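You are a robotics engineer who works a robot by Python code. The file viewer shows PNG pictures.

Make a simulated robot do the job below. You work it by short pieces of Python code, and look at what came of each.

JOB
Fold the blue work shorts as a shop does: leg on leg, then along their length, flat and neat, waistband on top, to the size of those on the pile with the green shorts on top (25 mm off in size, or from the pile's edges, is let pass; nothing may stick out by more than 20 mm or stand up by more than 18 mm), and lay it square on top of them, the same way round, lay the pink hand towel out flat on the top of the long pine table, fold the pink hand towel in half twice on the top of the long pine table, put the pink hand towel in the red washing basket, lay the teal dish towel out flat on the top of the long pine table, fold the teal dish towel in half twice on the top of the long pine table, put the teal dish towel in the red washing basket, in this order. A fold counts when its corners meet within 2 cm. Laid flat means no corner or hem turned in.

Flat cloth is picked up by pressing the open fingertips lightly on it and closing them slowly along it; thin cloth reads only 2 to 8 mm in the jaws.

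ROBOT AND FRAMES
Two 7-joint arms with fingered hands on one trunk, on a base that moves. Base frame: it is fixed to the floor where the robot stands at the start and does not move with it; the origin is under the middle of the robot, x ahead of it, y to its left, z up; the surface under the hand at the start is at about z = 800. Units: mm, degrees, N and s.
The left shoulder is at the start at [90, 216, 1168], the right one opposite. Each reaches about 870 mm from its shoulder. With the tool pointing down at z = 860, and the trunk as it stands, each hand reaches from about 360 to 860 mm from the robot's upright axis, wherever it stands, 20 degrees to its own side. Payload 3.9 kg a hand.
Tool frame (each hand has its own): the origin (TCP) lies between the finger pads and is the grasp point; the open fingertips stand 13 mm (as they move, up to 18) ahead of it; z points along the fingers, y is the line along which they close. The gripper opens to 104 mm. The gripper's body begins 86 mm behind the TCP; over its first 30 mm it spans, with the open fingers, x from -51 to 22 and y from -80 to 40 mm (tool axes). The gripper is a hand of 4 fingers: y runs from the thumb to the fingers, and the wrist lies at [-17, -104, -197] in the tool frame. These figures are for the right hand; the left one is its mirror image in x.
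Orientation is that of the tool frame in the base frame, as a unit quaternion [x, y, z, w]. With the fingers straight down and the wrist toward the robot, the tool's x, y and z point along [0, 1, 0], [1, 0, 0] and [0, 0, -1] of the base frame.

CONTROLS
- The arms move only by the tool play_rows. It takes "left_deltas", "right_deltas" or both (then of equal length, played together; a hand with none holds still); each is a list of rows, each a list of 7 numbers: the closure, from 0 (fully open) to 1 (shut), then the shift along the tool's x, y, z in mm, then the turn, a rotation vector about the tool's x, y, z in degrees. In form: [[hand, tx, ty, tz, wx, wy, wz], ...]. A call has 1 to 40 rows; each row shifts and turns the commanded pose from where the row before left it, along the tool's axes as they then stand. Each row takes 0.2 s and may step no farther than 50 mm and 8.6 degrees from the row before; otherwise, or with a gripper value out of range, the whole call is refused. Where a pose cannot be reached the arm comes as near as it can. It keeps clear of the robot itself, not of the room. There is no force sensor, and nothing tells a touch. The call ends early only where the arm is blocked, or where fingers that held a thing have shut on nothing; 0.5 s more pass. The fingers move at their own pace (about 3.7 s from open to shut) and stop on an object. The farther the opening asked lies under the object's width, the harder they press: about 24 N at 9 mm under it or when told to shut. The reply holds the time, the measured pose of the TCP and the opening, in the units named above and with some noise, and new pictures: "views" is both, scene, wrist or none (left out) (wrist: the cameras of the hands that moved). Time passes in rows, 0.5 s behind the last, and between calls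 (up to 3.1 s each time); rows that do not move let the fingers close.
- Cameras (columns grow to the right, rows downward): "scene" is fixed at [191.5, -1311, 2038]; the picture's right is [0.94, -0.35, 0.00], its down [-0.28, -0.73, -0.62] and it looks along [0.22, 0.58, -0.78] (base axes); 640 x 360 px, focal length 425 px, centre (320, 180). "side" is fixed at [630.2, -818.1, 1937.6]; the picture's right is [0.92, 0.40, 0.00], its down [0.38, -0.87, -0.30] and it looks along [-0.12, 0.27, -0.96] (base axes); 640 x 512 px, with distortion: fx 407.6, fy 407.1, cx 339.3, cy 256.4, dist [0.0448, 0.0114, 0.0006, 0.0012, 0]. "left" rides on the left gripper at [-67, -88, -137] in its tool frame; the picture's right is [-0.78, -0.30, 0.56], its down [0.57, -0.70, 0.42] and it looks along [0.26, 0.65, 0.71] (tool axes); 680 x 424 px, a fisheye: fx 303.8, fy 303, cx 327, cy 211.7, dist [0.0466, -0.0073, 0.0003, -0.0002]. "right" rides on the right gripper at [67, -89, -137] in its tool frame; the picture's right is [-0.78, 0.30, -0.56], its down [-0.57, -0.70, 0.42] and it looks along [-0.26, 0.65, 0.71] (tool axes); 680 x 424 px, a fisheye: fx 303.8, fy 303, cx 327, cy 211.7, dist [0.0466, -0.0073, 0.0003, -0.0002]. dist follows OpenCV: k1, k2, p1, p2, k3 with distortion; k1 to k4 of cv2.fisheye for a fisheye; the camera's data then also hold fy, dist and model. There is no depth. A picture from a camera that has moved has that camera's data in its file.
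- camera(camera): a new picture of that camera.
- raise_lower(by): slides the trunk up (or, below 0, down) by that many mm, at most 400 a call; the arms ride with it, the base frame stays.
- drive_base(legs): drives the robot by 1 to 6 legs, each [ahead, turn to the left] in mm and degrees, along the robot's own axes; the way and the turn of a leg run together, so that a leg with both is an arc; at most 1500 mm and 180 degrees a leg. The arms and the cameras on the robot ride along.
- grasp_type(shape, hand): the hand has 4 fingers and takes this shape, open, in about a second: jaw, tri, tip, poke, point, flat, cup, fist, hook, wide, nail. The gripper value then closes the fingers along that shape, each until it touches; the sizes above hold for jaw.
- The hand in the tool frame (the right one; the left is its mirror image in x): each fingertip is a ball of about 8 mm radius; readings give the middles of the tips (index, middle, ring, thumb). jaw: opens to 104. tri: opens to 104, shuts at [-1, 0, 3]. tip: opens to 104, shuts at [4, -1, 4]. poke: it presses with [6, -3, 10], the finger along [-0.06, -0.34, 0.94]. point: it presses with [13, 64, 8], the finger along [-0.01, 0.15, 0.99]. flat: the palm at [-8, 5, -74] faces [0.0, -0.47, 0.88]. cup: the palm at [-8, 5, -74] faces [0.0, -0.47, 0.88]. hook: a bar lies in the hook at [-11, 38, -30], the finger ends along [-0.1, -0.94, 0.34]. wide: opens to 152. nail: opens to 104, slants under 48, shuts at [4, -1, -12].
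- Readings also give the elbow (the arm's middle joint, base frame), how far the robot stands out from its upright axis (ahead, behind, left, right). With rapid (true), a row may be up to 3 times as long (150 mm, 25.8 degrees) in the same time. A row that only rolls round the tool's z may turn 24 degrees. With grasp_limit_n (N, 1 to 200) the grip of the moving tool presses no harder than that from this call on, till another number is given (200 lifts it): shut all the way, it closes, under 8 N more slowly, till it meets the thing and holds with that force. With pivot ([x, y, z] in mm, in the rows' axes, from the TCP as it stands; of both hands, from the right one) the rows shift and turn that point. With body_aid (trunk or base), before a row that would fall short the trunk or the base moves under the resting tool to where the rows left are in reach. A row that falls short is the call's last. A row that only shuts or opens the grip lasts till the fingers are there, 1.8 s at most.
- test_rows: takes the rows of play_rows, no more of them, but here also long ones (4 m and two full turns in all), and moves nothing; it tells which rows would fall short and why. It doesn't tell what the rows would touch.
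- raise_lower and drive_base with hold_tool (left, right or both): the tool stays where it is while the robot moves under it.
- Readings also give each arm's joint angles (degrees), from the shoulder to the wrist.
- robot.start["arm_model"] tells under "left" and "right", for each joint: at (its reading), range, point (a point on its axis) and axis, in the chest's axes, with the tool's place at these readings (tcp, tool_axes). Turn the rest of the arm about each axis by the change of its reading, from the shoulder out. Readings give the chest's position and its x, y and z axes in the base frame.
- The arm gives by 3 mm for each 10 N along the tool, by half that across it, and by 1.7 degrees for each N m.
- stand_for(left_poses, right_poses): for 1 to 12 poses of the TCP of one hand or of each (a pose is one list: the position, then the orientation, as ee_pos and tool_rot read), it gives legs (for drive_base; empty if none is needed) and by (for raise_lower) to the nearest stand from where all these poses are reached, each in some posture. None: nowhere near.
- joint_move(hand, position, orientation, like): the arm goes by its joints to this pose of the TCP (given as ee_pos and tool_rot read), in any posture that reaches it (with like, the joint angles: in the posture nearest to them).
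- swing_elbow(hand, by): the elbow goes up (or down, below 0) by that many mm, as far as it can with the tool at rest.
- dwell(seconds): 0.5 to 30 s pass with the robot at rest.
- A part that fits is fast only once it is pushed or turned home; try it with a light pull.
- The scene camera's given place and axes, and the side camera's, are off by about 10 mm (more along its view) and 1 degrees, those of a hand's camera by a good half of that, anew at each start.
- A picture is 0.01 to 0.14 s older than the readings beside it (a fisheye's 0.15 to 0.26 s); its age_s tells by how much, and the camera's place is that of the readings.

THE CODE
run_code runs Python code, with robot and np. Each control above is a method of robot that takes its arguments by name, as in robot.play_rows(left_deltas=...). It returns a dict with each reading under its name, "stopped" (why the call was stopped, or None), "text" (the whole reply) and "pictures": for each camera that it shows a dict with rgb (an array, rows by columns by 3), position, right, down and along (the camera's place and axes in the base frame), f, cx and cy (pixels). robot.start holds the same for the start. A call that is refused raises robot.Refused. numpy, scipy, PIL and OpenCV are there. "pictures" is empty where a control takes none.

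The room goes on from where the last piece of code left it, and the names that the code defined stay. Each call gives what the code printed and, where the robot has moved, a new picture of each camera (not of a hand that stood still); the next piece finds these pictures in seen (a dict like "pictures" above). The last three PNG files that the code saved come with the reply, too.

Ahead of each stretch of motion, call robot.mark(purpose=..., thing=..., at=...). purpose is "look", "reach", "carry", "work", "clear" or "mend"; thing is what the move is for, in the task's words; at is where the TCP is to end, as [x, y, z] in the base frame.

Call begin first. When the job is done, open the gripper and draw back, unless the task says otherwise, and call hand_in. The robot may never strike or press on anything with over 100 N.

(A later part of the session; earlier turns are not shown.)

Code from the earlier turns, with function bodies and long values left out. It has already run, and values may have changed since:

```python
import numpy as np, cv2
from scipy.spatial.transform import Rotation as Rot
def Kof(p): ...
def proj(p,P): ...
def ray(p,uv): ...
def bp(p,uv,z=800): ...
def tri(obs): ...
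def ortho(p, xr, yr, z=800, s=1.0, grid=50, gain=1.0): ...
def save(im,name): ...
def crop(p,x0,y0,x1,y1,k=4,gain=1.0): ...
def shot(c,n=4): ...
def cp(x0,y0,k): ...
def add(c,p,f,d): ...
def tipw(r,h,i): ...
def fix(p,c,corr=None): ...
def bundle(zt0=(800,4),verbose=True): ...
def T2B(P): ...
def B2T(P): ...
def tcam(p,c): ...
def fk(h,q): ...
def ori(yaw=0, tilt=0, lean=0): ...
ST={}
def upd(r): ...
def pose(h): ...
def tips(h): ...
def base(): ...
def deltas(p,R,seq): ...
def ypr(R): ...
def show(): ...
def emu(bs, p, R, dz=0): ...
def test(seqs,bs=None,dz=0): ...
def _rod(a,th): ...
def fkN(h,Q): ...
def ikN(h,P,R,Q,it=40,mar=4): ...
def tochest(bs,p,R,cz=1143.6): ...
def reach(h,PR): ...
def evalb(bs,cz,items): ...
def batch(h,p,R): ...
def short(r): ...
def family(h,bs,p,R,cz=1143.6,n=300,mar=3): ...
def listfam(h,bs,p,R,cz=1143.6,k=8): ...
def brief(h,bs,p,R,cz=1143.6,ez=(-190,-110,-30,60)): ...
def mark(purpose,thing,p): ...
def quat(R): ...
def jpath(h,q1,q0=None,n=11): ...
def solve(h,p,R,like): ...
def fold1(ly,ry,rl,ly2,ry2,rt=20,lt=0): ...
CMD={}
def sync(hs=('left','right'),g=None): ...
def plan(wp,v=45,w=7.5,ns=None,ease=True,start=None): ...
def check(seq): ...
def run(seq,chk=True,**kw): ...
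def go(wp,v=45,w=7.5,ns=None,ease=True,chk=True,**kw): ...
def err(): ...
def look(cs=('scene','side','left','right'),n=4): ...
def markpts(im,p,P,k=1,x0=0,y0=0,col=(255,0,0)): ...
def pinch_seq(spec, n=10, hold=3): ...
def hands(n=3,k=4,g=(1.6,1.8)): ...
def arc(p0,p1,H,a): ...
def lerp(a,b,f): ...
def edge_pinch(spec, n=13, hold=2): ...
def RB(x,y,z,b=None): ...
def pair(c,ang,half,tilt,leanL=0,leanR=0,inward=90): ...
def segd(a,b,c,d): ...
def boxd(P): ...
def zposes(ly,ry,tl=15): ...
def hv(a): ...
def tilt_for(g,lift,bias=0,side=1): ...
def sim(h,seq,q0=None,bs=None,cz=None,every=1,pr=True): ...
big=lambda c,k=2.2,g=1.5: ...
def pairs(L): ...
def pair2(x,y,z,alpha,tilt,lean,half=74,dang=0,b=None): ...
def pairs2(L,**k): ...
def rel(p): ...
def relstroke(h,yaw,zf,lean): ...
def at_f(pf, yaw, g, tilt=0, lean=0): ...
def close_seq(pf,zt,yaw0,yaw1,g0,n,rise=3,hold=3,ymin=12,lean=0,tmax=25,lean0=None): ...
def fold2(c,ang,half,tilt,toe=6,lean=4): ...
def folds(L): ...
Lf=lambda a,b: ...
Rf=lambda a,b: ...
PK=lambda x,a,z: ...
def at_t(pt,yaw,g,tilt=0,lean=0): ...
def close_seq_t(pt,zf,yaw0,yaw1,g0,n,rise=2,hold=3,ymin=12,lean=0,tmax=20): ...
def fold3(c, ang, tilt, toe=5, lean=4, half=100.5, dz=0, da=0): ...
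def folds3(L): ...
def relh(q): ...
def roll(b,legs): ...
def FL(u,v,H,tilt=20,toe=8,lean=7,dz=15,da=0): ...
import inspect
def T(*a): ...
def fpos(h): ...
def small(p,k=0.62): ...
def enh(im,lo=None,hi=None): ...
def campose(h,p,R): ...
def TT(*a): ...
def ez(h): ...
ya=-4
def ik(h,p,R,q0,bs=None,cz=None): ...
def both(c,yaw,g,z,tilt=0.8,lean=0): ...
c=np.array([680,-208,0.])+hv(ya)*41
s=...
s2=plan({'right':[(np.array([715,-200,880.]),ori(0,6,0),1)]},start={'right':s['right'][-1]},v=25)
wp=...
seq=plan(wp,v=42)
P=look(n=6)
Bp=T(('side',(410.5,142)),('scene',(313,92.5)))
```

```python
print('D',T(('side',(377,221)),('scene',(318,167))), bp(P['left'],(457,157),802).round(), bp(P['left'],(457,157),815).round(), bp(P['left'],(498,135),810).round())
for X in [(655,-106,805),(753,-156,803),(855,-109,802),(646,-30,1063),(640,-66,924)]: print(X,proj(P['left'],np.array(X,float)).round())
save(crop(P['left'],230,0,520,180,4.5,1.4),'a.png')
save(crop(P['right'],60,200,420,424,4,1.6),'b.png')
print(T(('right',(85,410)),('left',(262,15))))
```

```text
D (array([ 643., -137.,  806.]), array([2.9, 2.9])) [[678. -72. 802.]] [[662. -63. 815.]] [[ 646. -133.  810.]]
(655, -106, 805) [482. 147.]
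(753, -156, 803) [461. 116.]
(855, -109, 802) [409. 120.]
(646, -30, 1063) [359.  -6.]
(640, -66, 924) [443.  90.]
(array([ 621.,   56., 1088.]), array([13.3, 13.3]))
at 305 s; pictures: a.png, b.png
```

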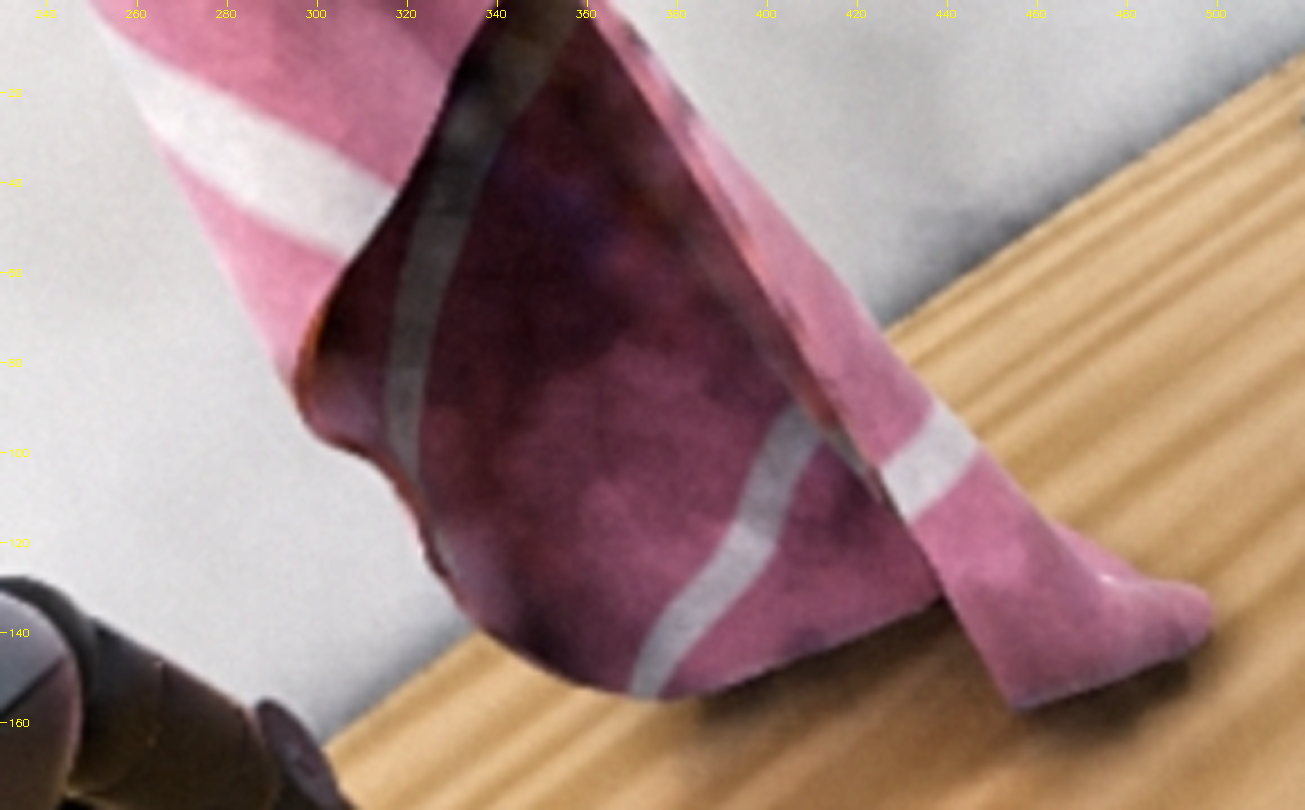

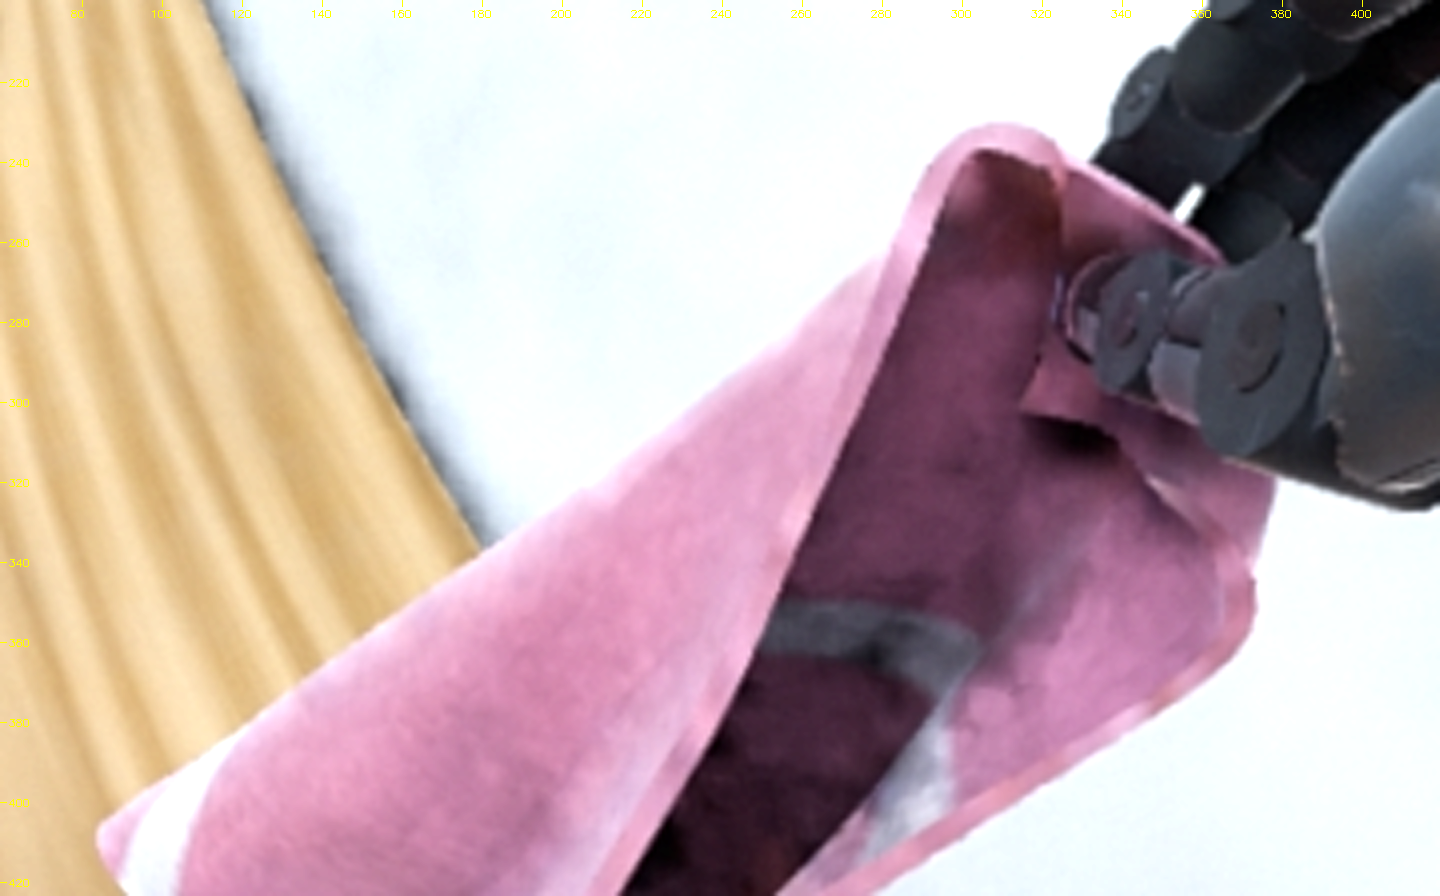

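```python
def ray(p,uv):
    X=bp(p,uv,z=p['position'][2]-100).reshape(3); d=(X-p['position']); d/=np.linalg.norm(d)
    if d@p['along']<0: d=-d
    return p['position'],d
B3=np.array([625,-31,1085.])
for uv in [(343,2),(330,20),(312,49),(297,85)]:
    o,d=ray(P['left'],uv)
    print(uv,[(np.round(o+d*t).tolist(),int(np.linalg.norm(o+d*t-B3))) for t in (220,250,280,310,340)])
print('right cam edge pts')
for uv in [(215,424),(260,330),(297,243),(85,410),(105,405)]:
    o,d=ray(P['right'],uv); print(uv,[np.round(o+d*t).tolist() for t in (150,200,250,300,350)])
```

```text
Traceback (most recent call last):
  File "code183", line 2, in ray
    X=bp(p,uv,z=p['position'][2]-100).reshape(3); d=(X-p['position']); d/=np.linalg.norm(d)
      ~~^^^^^^^^^^^^^^^^^^^^^^^^^^^^^
  File "code183", line 2, in ray
    X=bp(p,uv,z=p['position'][2]-100).reshape(3); d=(X-p['position']); d/=np.linalg.norm(d)
      ~~^^^^^^^^^^^^^^^^^^^^^^^^^^^^^
  File "code183", line 2, in ray
    X=bp(p,uv,z=p['position'][2]-100).reshape(3); d=(X-p['position']); d/=np.linalg.norm(d)
      ~~^^^^^^^^^^^^^^^^^^^^^^^^^^^^^
RecursionError: maximum recursion depth exceeded
at 305 s; pictures: none, as the robot has not moved
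```

```python
import dis,gc,types
old=[o for o in gc.get_objects() if isinstance(o,types.FunctionType) and o.__name__=='ray' and o is not ray]
print(old)
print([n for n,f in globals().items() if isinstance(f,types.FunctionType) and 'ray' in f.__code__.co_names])
dis.dis(bp); dis.dis(tri)
```

```text
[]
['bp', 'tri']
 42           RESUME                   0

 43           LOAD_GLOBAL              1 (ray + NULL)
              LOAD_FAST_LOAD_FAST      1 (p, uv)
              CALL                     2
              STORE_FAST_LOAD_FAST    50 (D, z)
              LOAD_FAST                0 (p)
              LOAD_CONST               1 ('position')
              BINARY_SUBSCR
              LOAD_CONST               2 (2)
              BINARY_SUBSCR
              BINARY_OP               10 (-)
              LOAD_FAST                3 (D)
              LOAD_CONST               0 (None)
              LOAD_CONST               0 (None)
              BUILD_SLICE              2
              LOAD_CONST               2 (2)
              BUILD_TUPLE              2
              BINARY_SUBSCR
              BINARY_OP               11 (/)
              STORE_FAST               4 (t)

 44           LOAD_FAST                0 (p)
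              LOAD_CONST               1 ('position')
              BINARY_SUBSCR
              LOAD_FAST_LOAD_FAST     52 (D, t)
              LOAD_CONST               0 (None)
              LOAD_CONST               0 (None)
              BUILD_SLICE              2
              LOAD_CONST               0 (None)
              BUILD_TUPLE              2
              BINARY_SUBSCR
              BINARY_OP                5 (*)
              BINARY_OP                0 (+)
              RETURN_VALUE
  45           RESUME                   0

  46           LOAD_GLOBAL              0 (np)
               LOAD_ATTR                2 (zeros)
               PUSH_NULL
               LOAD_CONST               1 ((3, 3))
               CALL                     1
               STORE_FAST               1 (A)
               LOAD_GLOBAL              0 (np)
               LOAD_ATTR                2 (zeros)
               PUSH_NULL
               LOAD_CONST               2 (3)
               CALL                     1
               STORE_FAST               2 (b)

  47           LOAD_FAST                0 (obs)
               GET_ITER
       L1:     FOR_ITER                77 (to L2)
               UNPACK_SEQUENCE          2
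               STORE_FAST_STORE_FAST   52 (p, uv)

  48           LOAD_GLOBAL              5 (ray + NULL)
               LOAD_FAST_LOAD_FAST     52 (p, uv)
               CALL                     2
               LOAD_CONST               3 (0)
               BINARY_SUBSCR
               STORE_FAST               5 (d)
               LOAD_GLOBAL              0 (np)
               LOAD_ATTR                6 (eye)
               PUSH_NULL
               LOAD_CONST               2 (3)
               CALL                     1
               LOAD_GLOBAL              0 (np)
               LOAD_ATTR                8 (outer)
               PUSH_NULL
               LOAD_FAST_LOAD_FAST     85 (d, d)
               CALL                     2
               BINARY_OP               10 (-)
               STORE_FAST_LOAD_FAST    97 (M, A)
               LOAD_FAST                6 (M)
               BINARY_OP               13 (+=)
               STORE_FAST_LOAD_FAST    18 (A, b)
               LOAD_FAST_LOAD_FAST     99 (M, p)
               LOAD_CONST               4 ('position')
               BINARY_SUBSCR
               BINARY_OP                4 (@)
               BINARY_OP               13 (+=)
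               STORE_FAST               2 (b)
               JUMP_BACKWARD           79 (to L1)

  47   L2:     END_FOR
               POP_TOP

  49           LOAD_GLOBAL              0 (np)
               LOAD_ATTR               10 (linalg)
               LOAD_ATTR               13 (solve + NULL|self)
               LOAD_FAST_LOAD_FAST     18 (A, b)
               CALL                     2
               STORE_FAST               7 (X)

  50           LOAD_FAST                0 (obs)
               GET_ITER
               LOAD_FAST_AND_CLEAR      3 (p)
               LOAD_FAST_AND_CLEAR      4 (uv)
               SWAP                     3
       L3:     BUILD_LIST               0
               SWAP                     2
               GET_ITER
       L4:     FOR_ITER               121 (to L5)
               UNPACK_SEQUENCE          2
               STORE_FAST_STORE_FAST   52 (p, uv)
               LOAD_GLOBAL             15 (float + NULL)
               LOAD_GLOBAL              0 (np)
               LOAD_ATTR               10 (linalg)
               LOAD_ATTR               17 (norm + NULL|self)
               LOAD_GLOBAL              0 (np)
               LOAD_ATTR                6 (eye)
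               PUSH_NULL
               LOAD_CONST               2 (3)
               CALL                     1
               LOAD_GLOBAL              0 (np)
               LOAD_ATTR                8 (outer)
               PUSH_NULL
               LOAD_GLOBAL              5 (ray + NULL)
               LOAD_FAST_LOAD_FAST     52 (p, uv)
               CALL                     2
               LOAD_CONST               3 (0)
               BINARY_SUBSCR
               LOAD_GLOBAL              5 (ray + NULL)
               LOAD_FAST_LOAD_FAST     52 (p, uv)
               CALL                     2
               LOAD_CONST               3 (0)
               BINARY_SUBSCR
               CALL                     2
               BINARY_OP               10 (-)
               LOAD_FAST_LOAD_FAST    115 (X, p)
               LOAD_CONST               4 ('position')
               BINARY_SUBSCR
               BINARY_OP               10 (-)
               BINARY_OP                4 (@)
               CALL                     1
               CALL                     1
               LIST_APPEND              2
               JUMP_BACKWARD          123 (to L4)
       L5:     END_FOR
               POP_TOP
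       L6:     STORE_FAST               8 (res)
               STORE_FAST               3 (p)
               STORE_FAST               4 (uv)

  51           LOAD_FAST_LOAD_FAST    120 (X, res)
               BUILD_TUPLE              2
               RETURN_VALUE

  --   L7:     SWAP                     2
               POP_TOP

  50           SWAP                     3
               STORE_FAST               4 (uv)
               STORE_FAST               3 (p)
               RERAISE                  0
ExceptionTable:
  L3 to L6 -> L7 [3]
at 305 s; pictures: none, as the robot has not moved
```

```python
def ray(p,uv):
    uv=np.asarray(uv,float).reshape(-1,1,2); K=np.array([[p['f'],0,p['cx']],[0,p.get('fy',p['f']),p['cy']],[0,0,1.]])
    if p.get('model')=='fisheye': n=cv2.fisheye.undistortPoints(uv,K,np.asarray(p['dist'],float)[:4])
    else: n=cv2.undistortPoints(uv,K,np.asarray(p['dist'],float) if p.get('dist') is not None else None)
    n=n.reshape(-1,2); D=n[:,:1]*p['right']+n[:,1:]*p['down']+p['along']
    return D/np.linalg.norm(D,axis=1)[:,None]
print(T(('side',(410.5,142)),('scene',(313,92.5))), bp(P['left'],(457,157),815).round(), proj(P['left'],bp(P['left'],(600,100),815)[0]))
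for uv in [(343,2),(330,20),(312,49),(297,85)]:
    o=P['left']['position']; d=ray(P['left'],uv)[0]
    print(uv,[(np.round(o+d*t).astype(int).tolist(),int(np.linalg.norm(o+d*t-B3))) for t in (250,280,310,340,370)])
for uv in [(215,424),(260,330),(297,243),(85,410),(105,405)]:
    o=P['right']['position']; d=ray(P['right'],uv)[0]; print(uv,[np.round(o+d*t).astype(int).tolist() for t in (150,200,250,300,350)])
```

```text
(array([ 625.,  -31., 1085.]), array([0.6, 0.6])) [[662. -63. 815.]] [600. 100.]
(343, 2) [([583, 20, 1067], 68), ([610, 7, 1066], 45), ([637, -6, 1065], 34), ([664, -19, 1064], 46), ([691, -31, 1063], 69)]
(330, 20) [([588, 34, 1060], 78), ([616, 23, 1058], 61), ([644, 12, 1056], 55), ([672, 1, 1054], 64), ([700, -10, 1052], 84)]
(312, 49) [([595, 57, 1048], 100), ([624, 49, 1044], 89), ([652, 41, 1041], 88), ([681, 32, 1038], 97), ([710, 24, 1034], 113)]
(297, 85) [([598, 83, 1030], 128), ([627, 77, 1025], 123), ([657, 72, 1020], 126), ([686, 67, 1014], 135), ([715, 62, 1009], 150)]
(215, 424) [[622, -30, 1221], [651, -25, 1181], [681, -20, 1142], [710, -14, 1102], [740, -9, 1062]]
(260, 330) [[650, -8, 1255], [689, 4, 1226], [728, 17, 1198], [766, 30, 1169], [805, 42, 1140]]
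(297, 243) [[664, 11, 1295], [707, 30, 1279], [751, 49, 1264], [794, 68, 1248], [838, 87, 1232]]
(85, 410) [[578, 1, 1206], [593, 17, 1161], [607, 32, 1116], [622, 48, 1071], [637, 64, 1026]]
(105, 405) [[586, -1, 1209], [604, 15, 1165], [622, 30, 1120], [640, 45, 1076], [657, 61, 1032]]
at 305 s; pictures: none, as the robot has not moved
```

```python
LIM=np.array(robot.start['arm_model']['left']['range'])
def marg(q): return np.min(np.minimum(q-LIM[:,0],LIM[:,1]-q))
def Rz(a): return Rot.from_euler('z',a,degrees=True).as_matrix()
def unit(v): v=np.asarray(v,float); return v/np.linalg.norm(v)
e1=unit([0.26,0.06,0.96]); e2=unit([-0.1,0.92,-0.3]); nT=unit(np.cross(e1,e2)); e2=np.cross(nT,e1); print(e1,e2,nT)
def graspR(d,al,ga,e1=e1,e2=e2,nT=nT):
    z=np.cos(np.radians(al))*e2+np.sin(np.radians(al))*e1; y=nT.copy()
    z2=np.cos(np.radians(ga))*z-np.sin(np.radians(ga))*y; y2=np.cos(np.radians(ga))*y+np.sin(np.radians(ga))*z
    return Rz(d)@np.column_stack([np.cross(y2,z2),y2,z2])
res=[]
for (u,v,z,yw) in [(720,120,1330,0),(720,160,1330,-10),(760,120,1330,-10),(740,80,1330,-20),(780,160,1330,5),(740,140,1400,-5)]:
    qr,er,elr,wrr=ik('right',(u,v,z),ori(yw,38,0),ST['right_joint angles'])
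    d=yw-38; Bn=np.array([u,v,z])+Rz(d)@(B3-[700,-10,1290])
    print('R',(u,v,z,yw),qr.round(),round(er),'B',Bn.round())
    for al in (0,30,55):
        for ga in (15,30):
            R=graspR(d,al,ga); best=None
            for q0 in ([10,40,-20,110,20,-70,0],[30,30,-30,110,-30,-80,30],[20,20,-40,110,-60,-60,-40],[40,40,-40,110,60,-90,60]):
                q,e,el,wr=ik('left',Bn,R,q0)
                if e<2 and (best is None or marg(q)>marg(best[0])): best=(q,el,wr)
            if best: print('   ',al,ga,best[0].round().astype(int).tolist(),'m',round(marg(best[0])),'el',best[1].round(),'wr',best[2].round())
```

```text
[0.3 0.1 1. ] [-0.   1.  -0.1] [-1.  -0.   0.3]
R (720, 120, 1330, 0) [ 88.  19. -52.  82.   8. -99.  71.] 0 B [ 648.  150. 1125.]
    0 15 [33, -8, -32, 73, -83, -103, 151] m 12 el [ 269.  103. 1001.] wr [ 555.  -53. 1107.]
    0 30 [24, -5, -33, 89, -78, -89, 144] m 18 el [231. 116. 976.] wr [ 507.  -24. 1123.]
    30 15 [16, -19, -22, 87, 52, 75, -18] m 4 el [206.  48. 976.] wr [ 552.  -10. 1003.]
    30 30 [4, -19, -23, 102, 55, 52, -22] m 4 el [156.  39. 962.] wr [ 503.   20. 1016.]
    55 15 [22, -19, -11, 68, 24, 80, 12] m 4 el [230.  58. 985.] wr [576.  53. 937.]
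    55 30 [10, -16, -15, 84, 20, 59, 14] m 7 el [180.  62. 962.] wr [529.  84. 948.]
R (720, 160, 1330, -10) [  97.    7.  -56.   61.    7. -101.   77.] 0 B [ 654.  202. 1125.]
    0 15 [25, -1, -29, 86, -80, -87, 148] m 22 el [234. 138. 977.] wr [ 528.   19. 1107.]
    0 30 [26, 18, -40, 101, -56, -88, 148] m 24 el [221. 230. 989.] wr [ 486.   56. 1123.]
    30 15 [10, -19, -15, 96, 51, 55, -10] m 4 el [182.  49. 966.] wr [ 531.   61. 1003.]
    30 30 [2, -19, -13, 109, 55, 31, -14] m 4 el [147.  42. 959.] wr [ 489.   99. 1016.]
    55 15 [20, -7, -15, 76, 35, 72, 19] m 16 el [218. 112. 969.] wr [567. 119. 937.]
    55 30 [13, 5, -21, 90, 41, 56, 17] m 28 el [174. 163. 953.] wr [525. 158. 948.]
R (760, 120, 1330, -10) [ 93.  13. -54.  64.   6. -98.  74.] 0 B [ 694.  162. 1125.]
    0 15 [34, -5, -30, 73, -79, -90, 152] m 18 el [ 273.  117. 1002.] wr [ 568.  -21. 1107.]
    0 30 [35, 13, -43, 90, -55, -90, 151] m 21 el [ 264.  205. 1006.] wr [ 526.   16. 1123.]
    30 15 [20, -19, -16, 84, 53, 63, -11] m 4 el [222.  54. 982.] wr [ 571.   21. 1003.]
    30 30 [10, -17, -16, 99, 59, 40, -17] m 6 el [181.  57. 964.] wr [ 529.   59. 1016.]
    55 15 [50, 16, -64, 43, -83, -104, -154] m 11 el [ 316.  213. 1058.] wr [607.  78. 937.]
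    55 30 [20, -3, -20, 78, 36, 58, 17] m 20 el [215. 131. 967.] wr [565. 118. 948.]
R (740, 80, 1330, -20) [  92.   14.  -55.   69.    4. -110.   77.] 0 B [ 682.  132. 1125.]
    0 15 [27, -4, -33, 83, -79, -83, 149] m 19 el [243. 120. 982.] wr [ 526.  -26. 1107.]
    0 30 [28, 13, -42, 98, -56, -81, 147] m 25 el [236. 203. 988.] wr [ 491.   18. 1123.]
    30 15 [12, -19, -20, 92, 53, 53, -8] m 4 el [188.  47. 970.] wr [ 537.   15. 1003.]
    30 30 [4, -17, -18, 105, 59, 30, -14] m 6 el [155.  50. 958.] wr [ 502.   60. 1016.]
    55 15 [47, 19, -64, 52, -88, -99, -151] m 16 el [ 302.  227. 1049.] wr [582.  66. 937.]
    55 30 [19, 6, -30, 85, 46, 57, 18] m 29 el [202. 171. 964.] wr [548. 112. 948.]
R (780, 160, 1330, 5) [ 92.  14. -52.  64.  10. -82.  69.] 0 B [ 706.  183. 1125.]
    0 15 [47, -9, -24, 53, -78, -103, 159] m 12 el [ 319.  101. 1047.] wr [ 631.  -26. 1107.]
    0 30 [36, -5, -26, 73, -75, -90, 151] m 18 el [ 281.  119. 1008.] wr [ 581.   -2. 1123.]
    30 15 [34, -19, -10, 67, 53, 81, -14] m 4 el [ 275.   61. 1014.] wr [ 624.   15. 1003.]
    30 30 [20, -19, -12, 87, 56, 58, -20] m 4 el [223.  55. 982.] wr [ 573.   41. 1016.]
    55 15 [44, -16, 1, 42, 28, 90, 14] m 7 el [ 308.   79. 1040.] wr [643.  80. 937.]
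    55 30 [26, -16, -4, 67, 21, 65, 14] m 7 el [247.  75. 991.] wr [593. 107. 948.]
R (740, 140, 1400, -5) [102.  12. -53.  60.  14. -95.  70.] 0 B [ 671.  176. 1195.]
    0 15 [38, -5, -27, 80, -79, -96, 142] m 18 el [ 291.  119. 1017.] wr [ 561.  -18. 1177.]
    0 30 [31, -4, -26, 94, -72, -83, 134] m 19 el [260. 124. 992.] wr [ 515.   16. 1193.]
    30 15 [34, 9, -35, 76, -92, -88, 168] m 4 el [ 268.  189. 1005.] wr [ 561.   25. 1073.]
    30 30 [22, 7, -26, 90, -97, -63, 163] m 9 el [215. 177. 971.] wr [ 515.   59. 1086.]
    55 15 [25, -17, -8, 78, 26, 66, 13] m 6 el [242.  67. 990.] wr [ 591.   85. 1007.]
    55 30 [16, -12, -12, 92, 27, 46, 13] m 11 el [202.  85. 966.] wr [ 546.  121. 1018.]
at 305 s; pictures: none, as the robot has not moved
```

```python
for (u,v,z,yw) in [(720,100,1400,20),(720,130,1400,10),(700,140,1420,5),(740,130,1400,0)]:
    qr,er,elr,wrr=ik('right',(u,v,z),ori(yw,38,0),ST['right_joint angles'])
    d=yw-38; Bn=np.array([u,v,z])+Rz(d)@(B3-[700,-10,1290])
    print('R',(u,v,z,yw),qr.round(),round(er),'B',Bn.round())
    for al in (55,70,85):
        for ga in (20,35):
            R=graspR(d,al,ga)
            q,e,el,wr=ik('left',Bn,R,[20,15,-25,90,30,50,15])
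            print('   ',al,ga,q.round().astype(int).tolist(),'e',round(e),'m',round(marg(q)),'el',el.round(),'wr',wr.round())
```

```text
R (720, 100, 1400, 20) [ 87.  30. -43.  92.  23. -85.  57.] 0 B [ 642.  103. 1195.]
    55 20 [26, -19, -21, 74, 30, 85, -18] e 0 m 4 el [245.  53. 995.] wr [ 589.   -9. 1010.]
    55 35 [13, -19, -24, 92, 31, 62, -20] e 0 m 4 el [191.  45. 971.] wr [ 535.    7. 1024.]
    70 20 [28, -10, -23, 70, 26, 86, -11] e 0 m 13 el [252.  97. 990.] wr [598.  42. 985.]
    70 35 [16, -8, -25, 89, 26, 63, -12] e 0 m 15 el [198. 100. 962.] wr [ 544.   58. 1000.]
    85 20 [32, -1, -27, 66, 23, 90, -4] e 0 m 22 el [265. 142. 996.] wr [611.  97. 974.]
    85 35 [21, 3, -27, 85, 22, 67, -5] e 0 m 26 el [211. 157. 967.] wr [557. 114. 989.]
R (720, 130, 1400, 10) [ 94.  22. -48.  81.  18. -91.  64.] 0 B [ 644.  147. 1195.]
    55 20 [21, -14, -19, 83, 33, 73, -8] e 0 m 9 el [224.  75. 978.] wr [ 572.   45. 1010.]
    55 35 [10, -13, -21, 99, 34, 50, -10] e 0 m 10 el [178.  74. 959.] wr [ 522.   70. 1024.]
    70 20 [26, -4, -22, 76, 30, 80, 1] e 0 m 19 el [241. 127. 980.] wr [590.  94. 985.]
    70 35 [16, 0, -23, 92, 30, 58, 0] e 0 m 23 el [192. 141. 958.] wr [ 539.  120. 1000.]
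    85 20 [32, 5, -26, 66, 27, 88, 9] e 0 m 27 el [264. 171. 999.] wr [612. 146. 974.]
    85 35 [22, 11, -26, 84, 26, 67, 8] e 0 m 34 el [214. 196. 974.] wr [562. 172. 989.]
R (700, 140, 1420, 5) [100.  18. -50.  76.  18. -96.  66.] 0 B [ 626.  163. 1215.]
    55 20 [16, -12, -20, 94, 34, 64, -5] e 0 m 11 el [201.  81. 966.] wr [ 545.   68. 1030.]
    55 35 [7, -11, -20, 108, 36, 42, -7] e 0 m 12 el [160.  83. 952.] wr [ 497.   98. 1044.]
    70 20 [21, -1, -22, 86, 31, 72, 5] e 0 m 22 el [219. 140. 969.] wr [ 567.  116. 1005.]
    70 35 [13, 4, -22, 100, 31, 52, 5] e 0 m 27 el [175. 158. 953.] wr [ 519.  145. 1020.]
    85 20 [29, 8, -25, 76, 28, 83, 13] e 0 m 31 el [245. 187. 989.] wr [594. 166. 994.]
    85 35 [20, 15, -25, 90, 27, 64, 14] e 0 m 38 el [199. 216. 974.] wr [ 547.  195. 1009.]
R (740, 130, 1400, 0) [ 98.  17. -51.  69.  14. -94.  67.] 0 B [ 668.  160. 1195.]
    55 20 [23, -10, -18, 83, 37, 67, 1] e 0 m 13 el [231.  96. 978.] wr [ 580.   72. 1010.]
    55 35 [14, -7, -18, 98, 38, 45, 0] e 0 m 16 el [190. 106. 958.] wr [ 535.  106. 1024.]
    70 20 [30, 0, -22, 72, 35, 77, 11] e 0 m 23 el [256. 147. 990.] wr [605. 118. 985.]
    70 35 [21, 6, -23, 87, 34, 57, 11] e 0 m 29 el [212. 172. 969.] wr [ 560.  151. 1000.]
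    85 20 [39, 6, -27, 57, 32, 91, 20] e 0 m 24 el [ 290.  179. 1021.] wr [637. 165. 974.]
    85 35 [29, 14, -28, 75, 29, 71, 20] e 0 m 37 el [242. 217. 996.] wr [592. 198. 989.]
at 305 s; pictures: none, as the robot has not moved
```

```python
Rg=graspR(-28,70,30); Bn=np.array([644,147,1195.])
print(np.round(Rg,2).tolist())
for ps in [Bn-Rg[:,2]*110+[-20,20,0], Bn-Rg[:,2]*100+[-40,60,0]]:
    q,e,el,wr=ik('left',ps,Rg,[16,0,-23,92,30,58,0]); print(ps.round(),q.round(),e,el.round(),wr.round()); jpath('left',q)
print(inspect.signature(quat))
```

```text
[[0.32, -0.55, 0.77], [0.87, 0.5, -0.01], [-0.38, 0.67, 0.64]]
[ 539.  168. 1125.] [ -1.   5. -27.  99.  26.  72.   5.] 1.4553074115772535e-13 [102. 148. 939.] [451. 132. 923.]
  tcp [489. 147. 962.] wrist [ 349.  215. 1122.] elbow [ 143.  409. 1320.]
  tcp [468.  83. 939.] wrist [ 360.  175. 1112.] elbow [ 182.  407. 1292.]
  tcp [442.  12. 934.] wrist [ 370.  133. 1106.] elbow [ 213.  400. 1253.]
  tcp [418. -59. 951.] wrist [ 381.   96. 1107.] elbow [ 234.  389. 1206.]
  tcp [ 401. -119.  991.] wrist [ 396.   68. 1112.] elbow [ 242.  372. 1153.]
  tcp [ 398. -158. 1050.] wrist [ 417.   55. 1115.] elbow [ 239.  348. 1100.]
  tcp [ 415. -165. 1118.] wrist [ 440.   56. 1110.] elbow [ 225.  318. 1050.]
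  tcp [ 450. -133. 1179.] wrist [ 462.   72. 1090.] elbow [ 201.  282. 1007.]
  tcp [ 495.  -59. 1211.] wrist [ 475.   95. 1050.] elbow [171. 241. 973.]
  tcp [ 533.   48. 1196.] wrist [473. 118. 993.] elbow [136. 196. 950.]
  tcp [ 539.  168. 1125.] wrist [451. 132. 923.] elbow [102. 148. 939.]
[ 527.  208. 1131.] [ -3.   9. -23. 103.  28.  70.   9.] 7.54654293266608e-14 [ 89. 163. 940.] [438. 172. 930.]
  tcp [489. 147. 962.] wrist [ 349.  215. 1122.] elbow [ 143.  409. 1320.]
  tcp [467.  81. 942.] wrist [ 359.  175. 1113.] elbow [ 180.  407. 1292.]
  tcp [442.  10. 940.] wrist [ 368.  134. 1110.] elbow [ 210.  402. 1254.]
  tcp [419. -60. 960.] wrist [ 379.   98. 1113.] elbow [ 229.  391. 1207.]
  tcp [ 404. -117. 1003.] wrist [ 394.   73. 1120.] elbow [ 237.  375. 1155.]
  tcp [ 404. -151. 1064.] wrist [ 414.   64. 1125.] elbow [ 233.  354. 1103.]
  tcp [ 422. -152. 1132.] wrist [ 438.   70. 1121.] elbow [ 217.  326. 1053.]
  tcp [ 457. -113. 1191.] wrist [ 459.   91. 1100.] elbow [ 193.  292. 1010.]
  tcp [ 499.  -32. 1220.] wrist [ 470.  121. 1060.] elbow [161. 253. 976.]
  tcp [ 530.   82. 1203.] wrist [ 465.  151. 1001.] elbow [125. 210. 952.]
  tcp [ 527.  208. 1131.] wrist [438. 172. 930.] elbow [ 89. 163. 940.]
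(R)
at 305 s; pictures: none, as the robot has not moved
```

```python
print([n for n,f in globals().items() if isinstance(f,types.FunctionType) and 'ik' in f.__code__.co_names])
def fkT(h,q,bs=None,cz=None):
    bs=base() if bs is None else bs; cz=ST['chest position'][2] if cz is None else cz
    p,R,pts=fkN(h,np.array(q,float)[None])[:3]; Rb=Rz(bs[2]); o=np.array([bs[0],bs[1],cz])
    return Rb@p[0]+o,Rb@R[0],pts[0]@Rb.T+o
p_,R_,_=fkT('left',ST['left_joint angles']); print(p_.round(),ypr(R_))
for q in ([5,25,-20,118,40,0,10],[10,35,-15,125,45,-10,15],[5,30,-10,125,35,10,15]):
    print(q); jpath('left',np.array(q,float),n=7); print(ypr(fkT('left',q)[1]))
```

```text
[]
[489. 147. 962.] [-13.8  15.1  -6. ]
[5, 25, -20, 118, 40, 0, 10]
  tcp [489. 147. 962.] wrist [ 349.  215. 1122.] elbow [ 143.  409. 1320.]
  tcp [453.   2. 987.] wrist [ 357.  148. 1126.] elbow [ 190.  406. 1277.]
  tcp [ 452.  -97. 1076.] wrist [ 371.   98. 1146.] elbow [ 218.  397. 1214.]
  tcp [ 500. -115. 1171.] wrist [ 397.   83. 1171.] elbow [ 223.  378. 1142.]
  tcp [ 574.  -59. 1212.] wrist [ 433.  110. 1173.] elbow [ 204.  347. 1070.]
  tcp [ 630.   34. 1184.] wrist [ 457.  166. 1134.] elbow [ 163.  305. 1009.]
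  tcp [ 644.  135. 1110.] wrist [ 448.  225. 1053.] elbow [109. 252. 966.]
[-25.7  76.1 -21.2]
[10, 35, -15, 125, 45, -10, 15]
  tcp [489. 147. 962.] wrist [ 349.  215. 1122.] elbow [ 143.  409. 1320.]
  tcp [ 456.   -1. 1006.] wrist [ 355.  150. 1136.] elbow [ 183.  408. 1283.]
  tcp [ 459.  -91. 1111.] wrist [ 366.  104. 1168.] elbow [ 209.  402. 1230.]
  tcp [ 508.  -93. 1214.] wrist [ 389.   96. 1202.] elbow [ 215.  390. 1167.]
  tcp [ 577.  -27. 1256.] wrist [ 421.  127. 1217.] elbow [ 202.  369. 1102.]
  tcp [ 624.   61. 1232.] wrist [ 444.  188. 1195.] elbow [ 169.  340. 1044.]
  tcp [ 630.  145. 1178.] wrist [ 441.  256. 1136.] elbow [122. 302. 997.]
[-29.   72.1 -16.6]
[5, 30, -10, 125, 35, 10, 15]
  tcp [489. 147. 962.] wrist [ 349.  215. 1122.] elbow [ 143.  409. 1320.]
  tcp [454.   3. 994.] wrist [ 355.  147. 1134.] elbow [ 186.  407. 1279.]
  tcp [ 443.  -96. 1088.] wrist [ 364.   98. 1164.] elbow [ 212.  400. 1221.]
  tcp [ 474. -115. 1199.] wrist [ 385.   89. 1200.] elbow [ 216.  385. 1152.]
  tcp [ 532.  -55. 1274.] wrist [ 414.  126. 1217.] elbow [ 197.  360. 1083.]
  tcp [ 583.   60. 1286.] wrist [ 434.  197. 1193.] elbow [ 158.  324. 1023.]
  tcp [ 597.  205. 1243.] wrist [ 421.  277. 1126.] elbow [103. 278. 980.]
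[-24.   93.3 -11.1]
at 305 s; pictures: none, as the robot has not moved
```

```python
ps=Bn-Rg[:,2]*100+[-40,50,0]
q,e,el,wr=ik('left',ps,Rg,[16,0,-23,92,30,58,0]); print(q.round())
mark('reach','pink hand towel',ps)
def jm(h,p,R,q):
    r=robot.joint_move(hand=h,position=[float(a) for a in T2B(p)],orientation=quat(R),like=[float(a) for a in q]); upd(r); CMD[h]=(np.array(p,float),R,CMD[h][2]); return r
Rt=Rot.from_quat(ST['left_tool_rot']).as_matrix(); print(np.round(quat(pose('left')[1]),3), ST['left_tool_rot'])
try:
    r=jm('left',ps,Rg,q); show()
except robot.Refused as ex: print('refused',ex)
```

```text
[ -3.   8. -24. 103.  27.  70.   8.]
[0.9 0.5 0.  0.1] [0.868, 0.476, 0.017, 0.14]
refused it found no way there; nothing moved
at 305 s; pictures: scene, side
```

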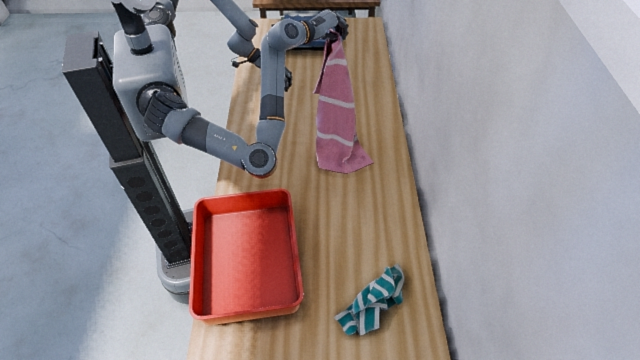

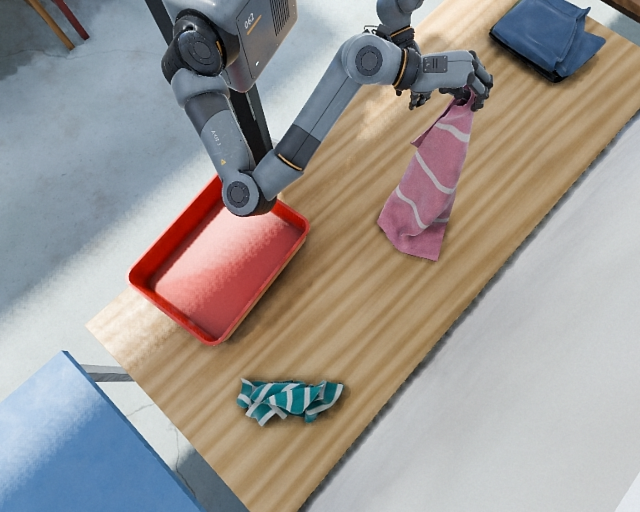

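```python
q0=np.array(ST['left_joint angles'],float); qm=(q0+q)/2
pm,Rm,_=fkT('left',qm); print(pm.round())
pm2=np.array([450,-10,1080.])
qm2,e,el,wr=ik('left',pm2,Rm,qm); print(qm2.round(),e)
jpath('left',qm2,n=6); print(); jpath('left',q,q0=qm2,n=6)
```

```text
[ 399. -154. 1061.]
[ 38.  64. -53. 110. -43.  66. -65.] 2.1370913249755495e-13
  tcp [489. 147. 962.] wrist [ 349.  215. 1122.] elbow [ 143.  409. 1320.]
  tcp [480. 117. 945.] wrist [ 367.  191. 1123.] elbow [ 166.  410. 1295.]
  tcp [464.  75. 943.] wrist [ 387.  170. 1129.] elbow [ 182.  410. 1262.]
  tcp [449.  29. 963.] wrist [ 412.  162. 1138.] elbow [ 190.  408. 1224.]
  tcp [ 442.   -6. 1011.] wrist [ 439.  172. 1145.] elbow [ 188.  403. 1182.]
  tcp [ 450.  -10. 1080.] wrist [ 463.  204. 1141.] elbow [ 177.  395. 1140.]

  tcp [ 450.  -10. 1080.] wrist [ 463.  204. 1141.] elbow [ 177.  395. 1140.]
  tcp [ 462.  -31. 1136.] wrist [ 472.  191. 1112.] elbow [ 176.  366. 1080.]
  tcp [ 484.  -13. 1182.] wrist [ 476.  184. 1077.] elbow [ 164.  326. 1027.]
  tcp [ 509.   40. 1202.] wrist [ 473.  180. 1033.] elbow [142. 277. 984.]
  tcp [ 528.  115. 1187.] wrist [460. 174. 983.] elbow [116. 220. 954.]
  tcp [ 527.  198. 1131.] wrist [438. 162. 930.] elbow [ 89. 159. 940.]
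at 305 s; pictures: none, as the robot has not moved
```

```python
try:
    r=jm('left',pm2,Rm,qm2); show()
    r=jm('left',ps,Rg,q); show()
except robot.Refused as ex: print('refused',ex)
P=look(('left',))
```

```text
t 307.7 stopped None base [  75.1 -104.    15. ] chest z 1228.8
left [ 450.8   -9.7 1079.8] ypr [  87.9 -102.7   21.3] gap 51.3 q [36.0, 64.0, -51.0, 110.0, -44.0, 66.0, -64.0] elb [ 177.  394. 1136.]
   tips [[-10.1, 32.6, 4.0], [10.9, 34.1, 3.7], [32.5, 33.9, 0.3], [0.2, -35.2, 3.0]]
right [ 700.5   -9.8 1290.8] ypr [37.9 38.  -0.1] gap 9.0 q [54.0, 49.0, -27.0, 122.0, 34.0, -68.0, 44.0] elb [ 475. -406. 1156.]
   tips [[7.7, 11.4, 3.3], [-11.3, 12.7, 3.8], [-30.1, 5.9, -0.2], [1.9, -5.5, 1.4]]
refused it found no way there; nothing moved
at 308 s; pictures: scene, left, side
```

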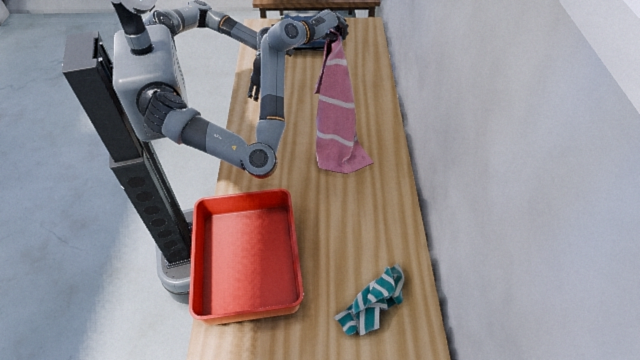

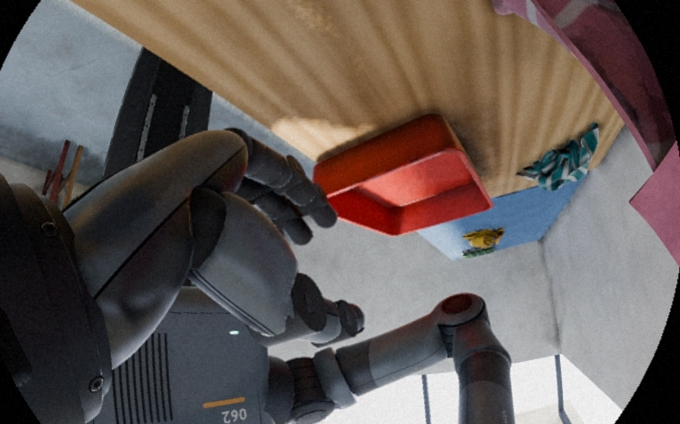

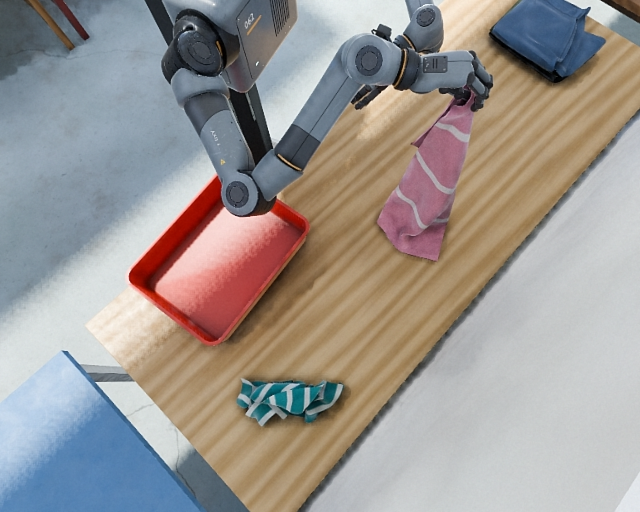

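```python
P=look(n=4)
print('B',T(('side',(410.5,142)),('scene',(313,92.5)),('left',(630,203))))
qs=np.linspace(np.array(ST['left_joint angles'],float),q,5)
wp={'left':[(*fkT('left',a)[:2],0.55) for a in qs[1:]]}
seq=plan(wp); print(len(seq['left']))
print(check(seq))
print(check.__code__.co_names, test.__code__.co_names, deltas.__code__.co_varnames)
save(crop(P['left'],480,0,680,300,3.5,1.6),'a.png')
```

```text
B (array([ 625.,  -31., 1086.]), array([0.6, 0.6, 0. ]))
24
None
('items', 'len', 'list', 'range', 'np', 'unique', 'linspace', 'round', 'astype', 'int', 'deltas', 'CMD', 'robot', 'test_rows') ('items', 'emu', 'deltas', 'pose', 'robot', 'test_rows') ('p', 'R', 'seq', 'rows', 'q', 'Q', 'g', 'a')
at 308 s; pictures: scene, side, a.png
```

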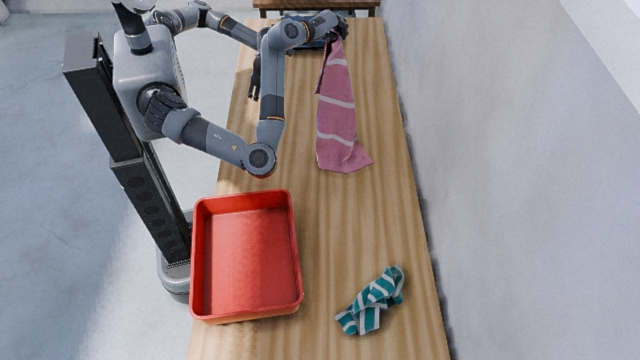

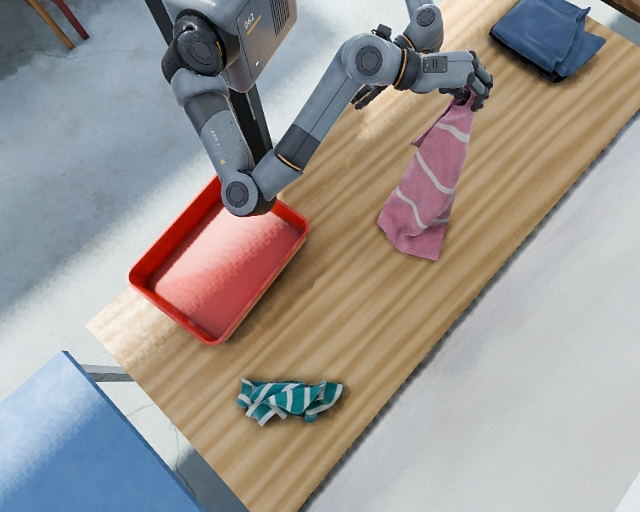

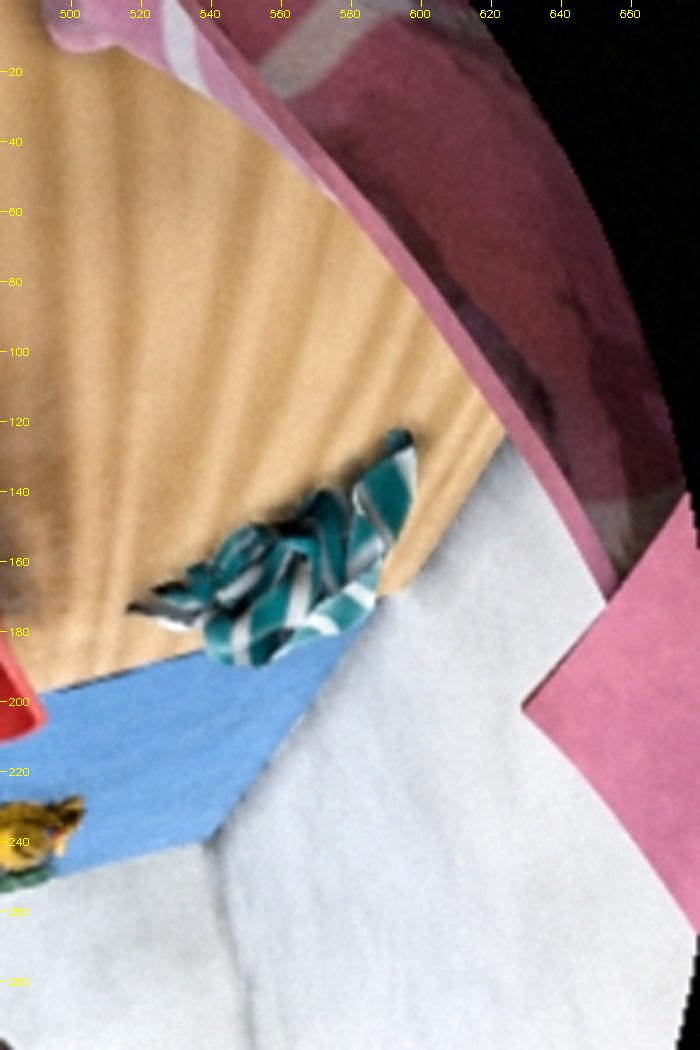

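```python
l1=campose('left',(491.9,145.4,962.2),ori(-13.8,15.1,-6))
def on_edge(pa_,uv,pb_,uv1,uv2):
    n=np.cross(ray(pb_,uv1)[0],ray(pb_,uv2)[0]); d=ray(pa_,uv)[0]; o=pa_['position']
    return o+d*((pb_['position']-o)@n/(d@n))
Eb=on_edge(P['left'],(676,141),l1,(343,2),(330,20)); Ea=on_edge(P['left'],(679,265),P['scene'],(313,92.5),(322,60))
print(Eb.round(),Ea.round(),unit(Eb-B3).round(2).tolist(),unit(Ea-B3).round(2).tolist(),unit(Eb-B3)@unit(Ea-B3))
pr0,Rr0,_=CMD['right']
wp={'left':[(*fkT('left',a)[:2],0.55) for a in qs[1:-1]]+[(ps,Rg,0.55)],
    'right':[(np.array([703,5,1340.]),ori(33,38,0),1),(np.array([710,50,1385.]),ori(25,38,0),1),(np.array([717,100,1398.]),ori(15,38,0),1),(np.array([720,130,1400.]),ori(10,38,0),1)]}
seq=plan(wp)
mark('reach','pink hand towel',ps)
r=run(seq)
show()
P=look(n=6)
save(np.hstack([crop(P['side'],400,0,580,240,3.5,1.2),crop(P['scene'],280,0,400,168,5,1.2)]),'a.png')
save(np.vstack([big('left',1.7,1.4),big('right',1.7,1.3)]),'b.png')
```

```text
[ 664.  -19. 1064.] [ 637.  -19. 1125.] [0.85, 0.26, -0.45] [0.28, 0.28, 0.92] -0.10102826968409033
t 313.2 stopped None base [  75.1 -104.    15. ] chest z 1228.6
left [ 527.5  198.2 1131.1] ypr [-20.5 133.4 -22.5] gap 47.6 q [6.0, 32.0, -40.0, 108.0, 52.0, 84.0, -9.0] elb [107. 272. 977.]
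   tips [[-10.4, 31.8, 3.8], [11.2, 31.4, 4.1], [32.4, 31.4, -0.1], [0.4, -32.9, 2.9]]
right [ 720.7  130.8 1401.3] ypr [ 9.9 38.1  0.1] gap 9.3 q [95.0, 22.0, -49.0, 80.0, 18.0, -91.0, 64.0] elb [ 495. -206. 1293.]
   tips [[7.7, 11.4, 3.3], [-11.1, 13.7, 3.5], [-30.1, 5.9, -0.2], [0.5, -5.0, 1.3]]
at 319 s; pictures: scene, right, left, side, a.png, b.png
```

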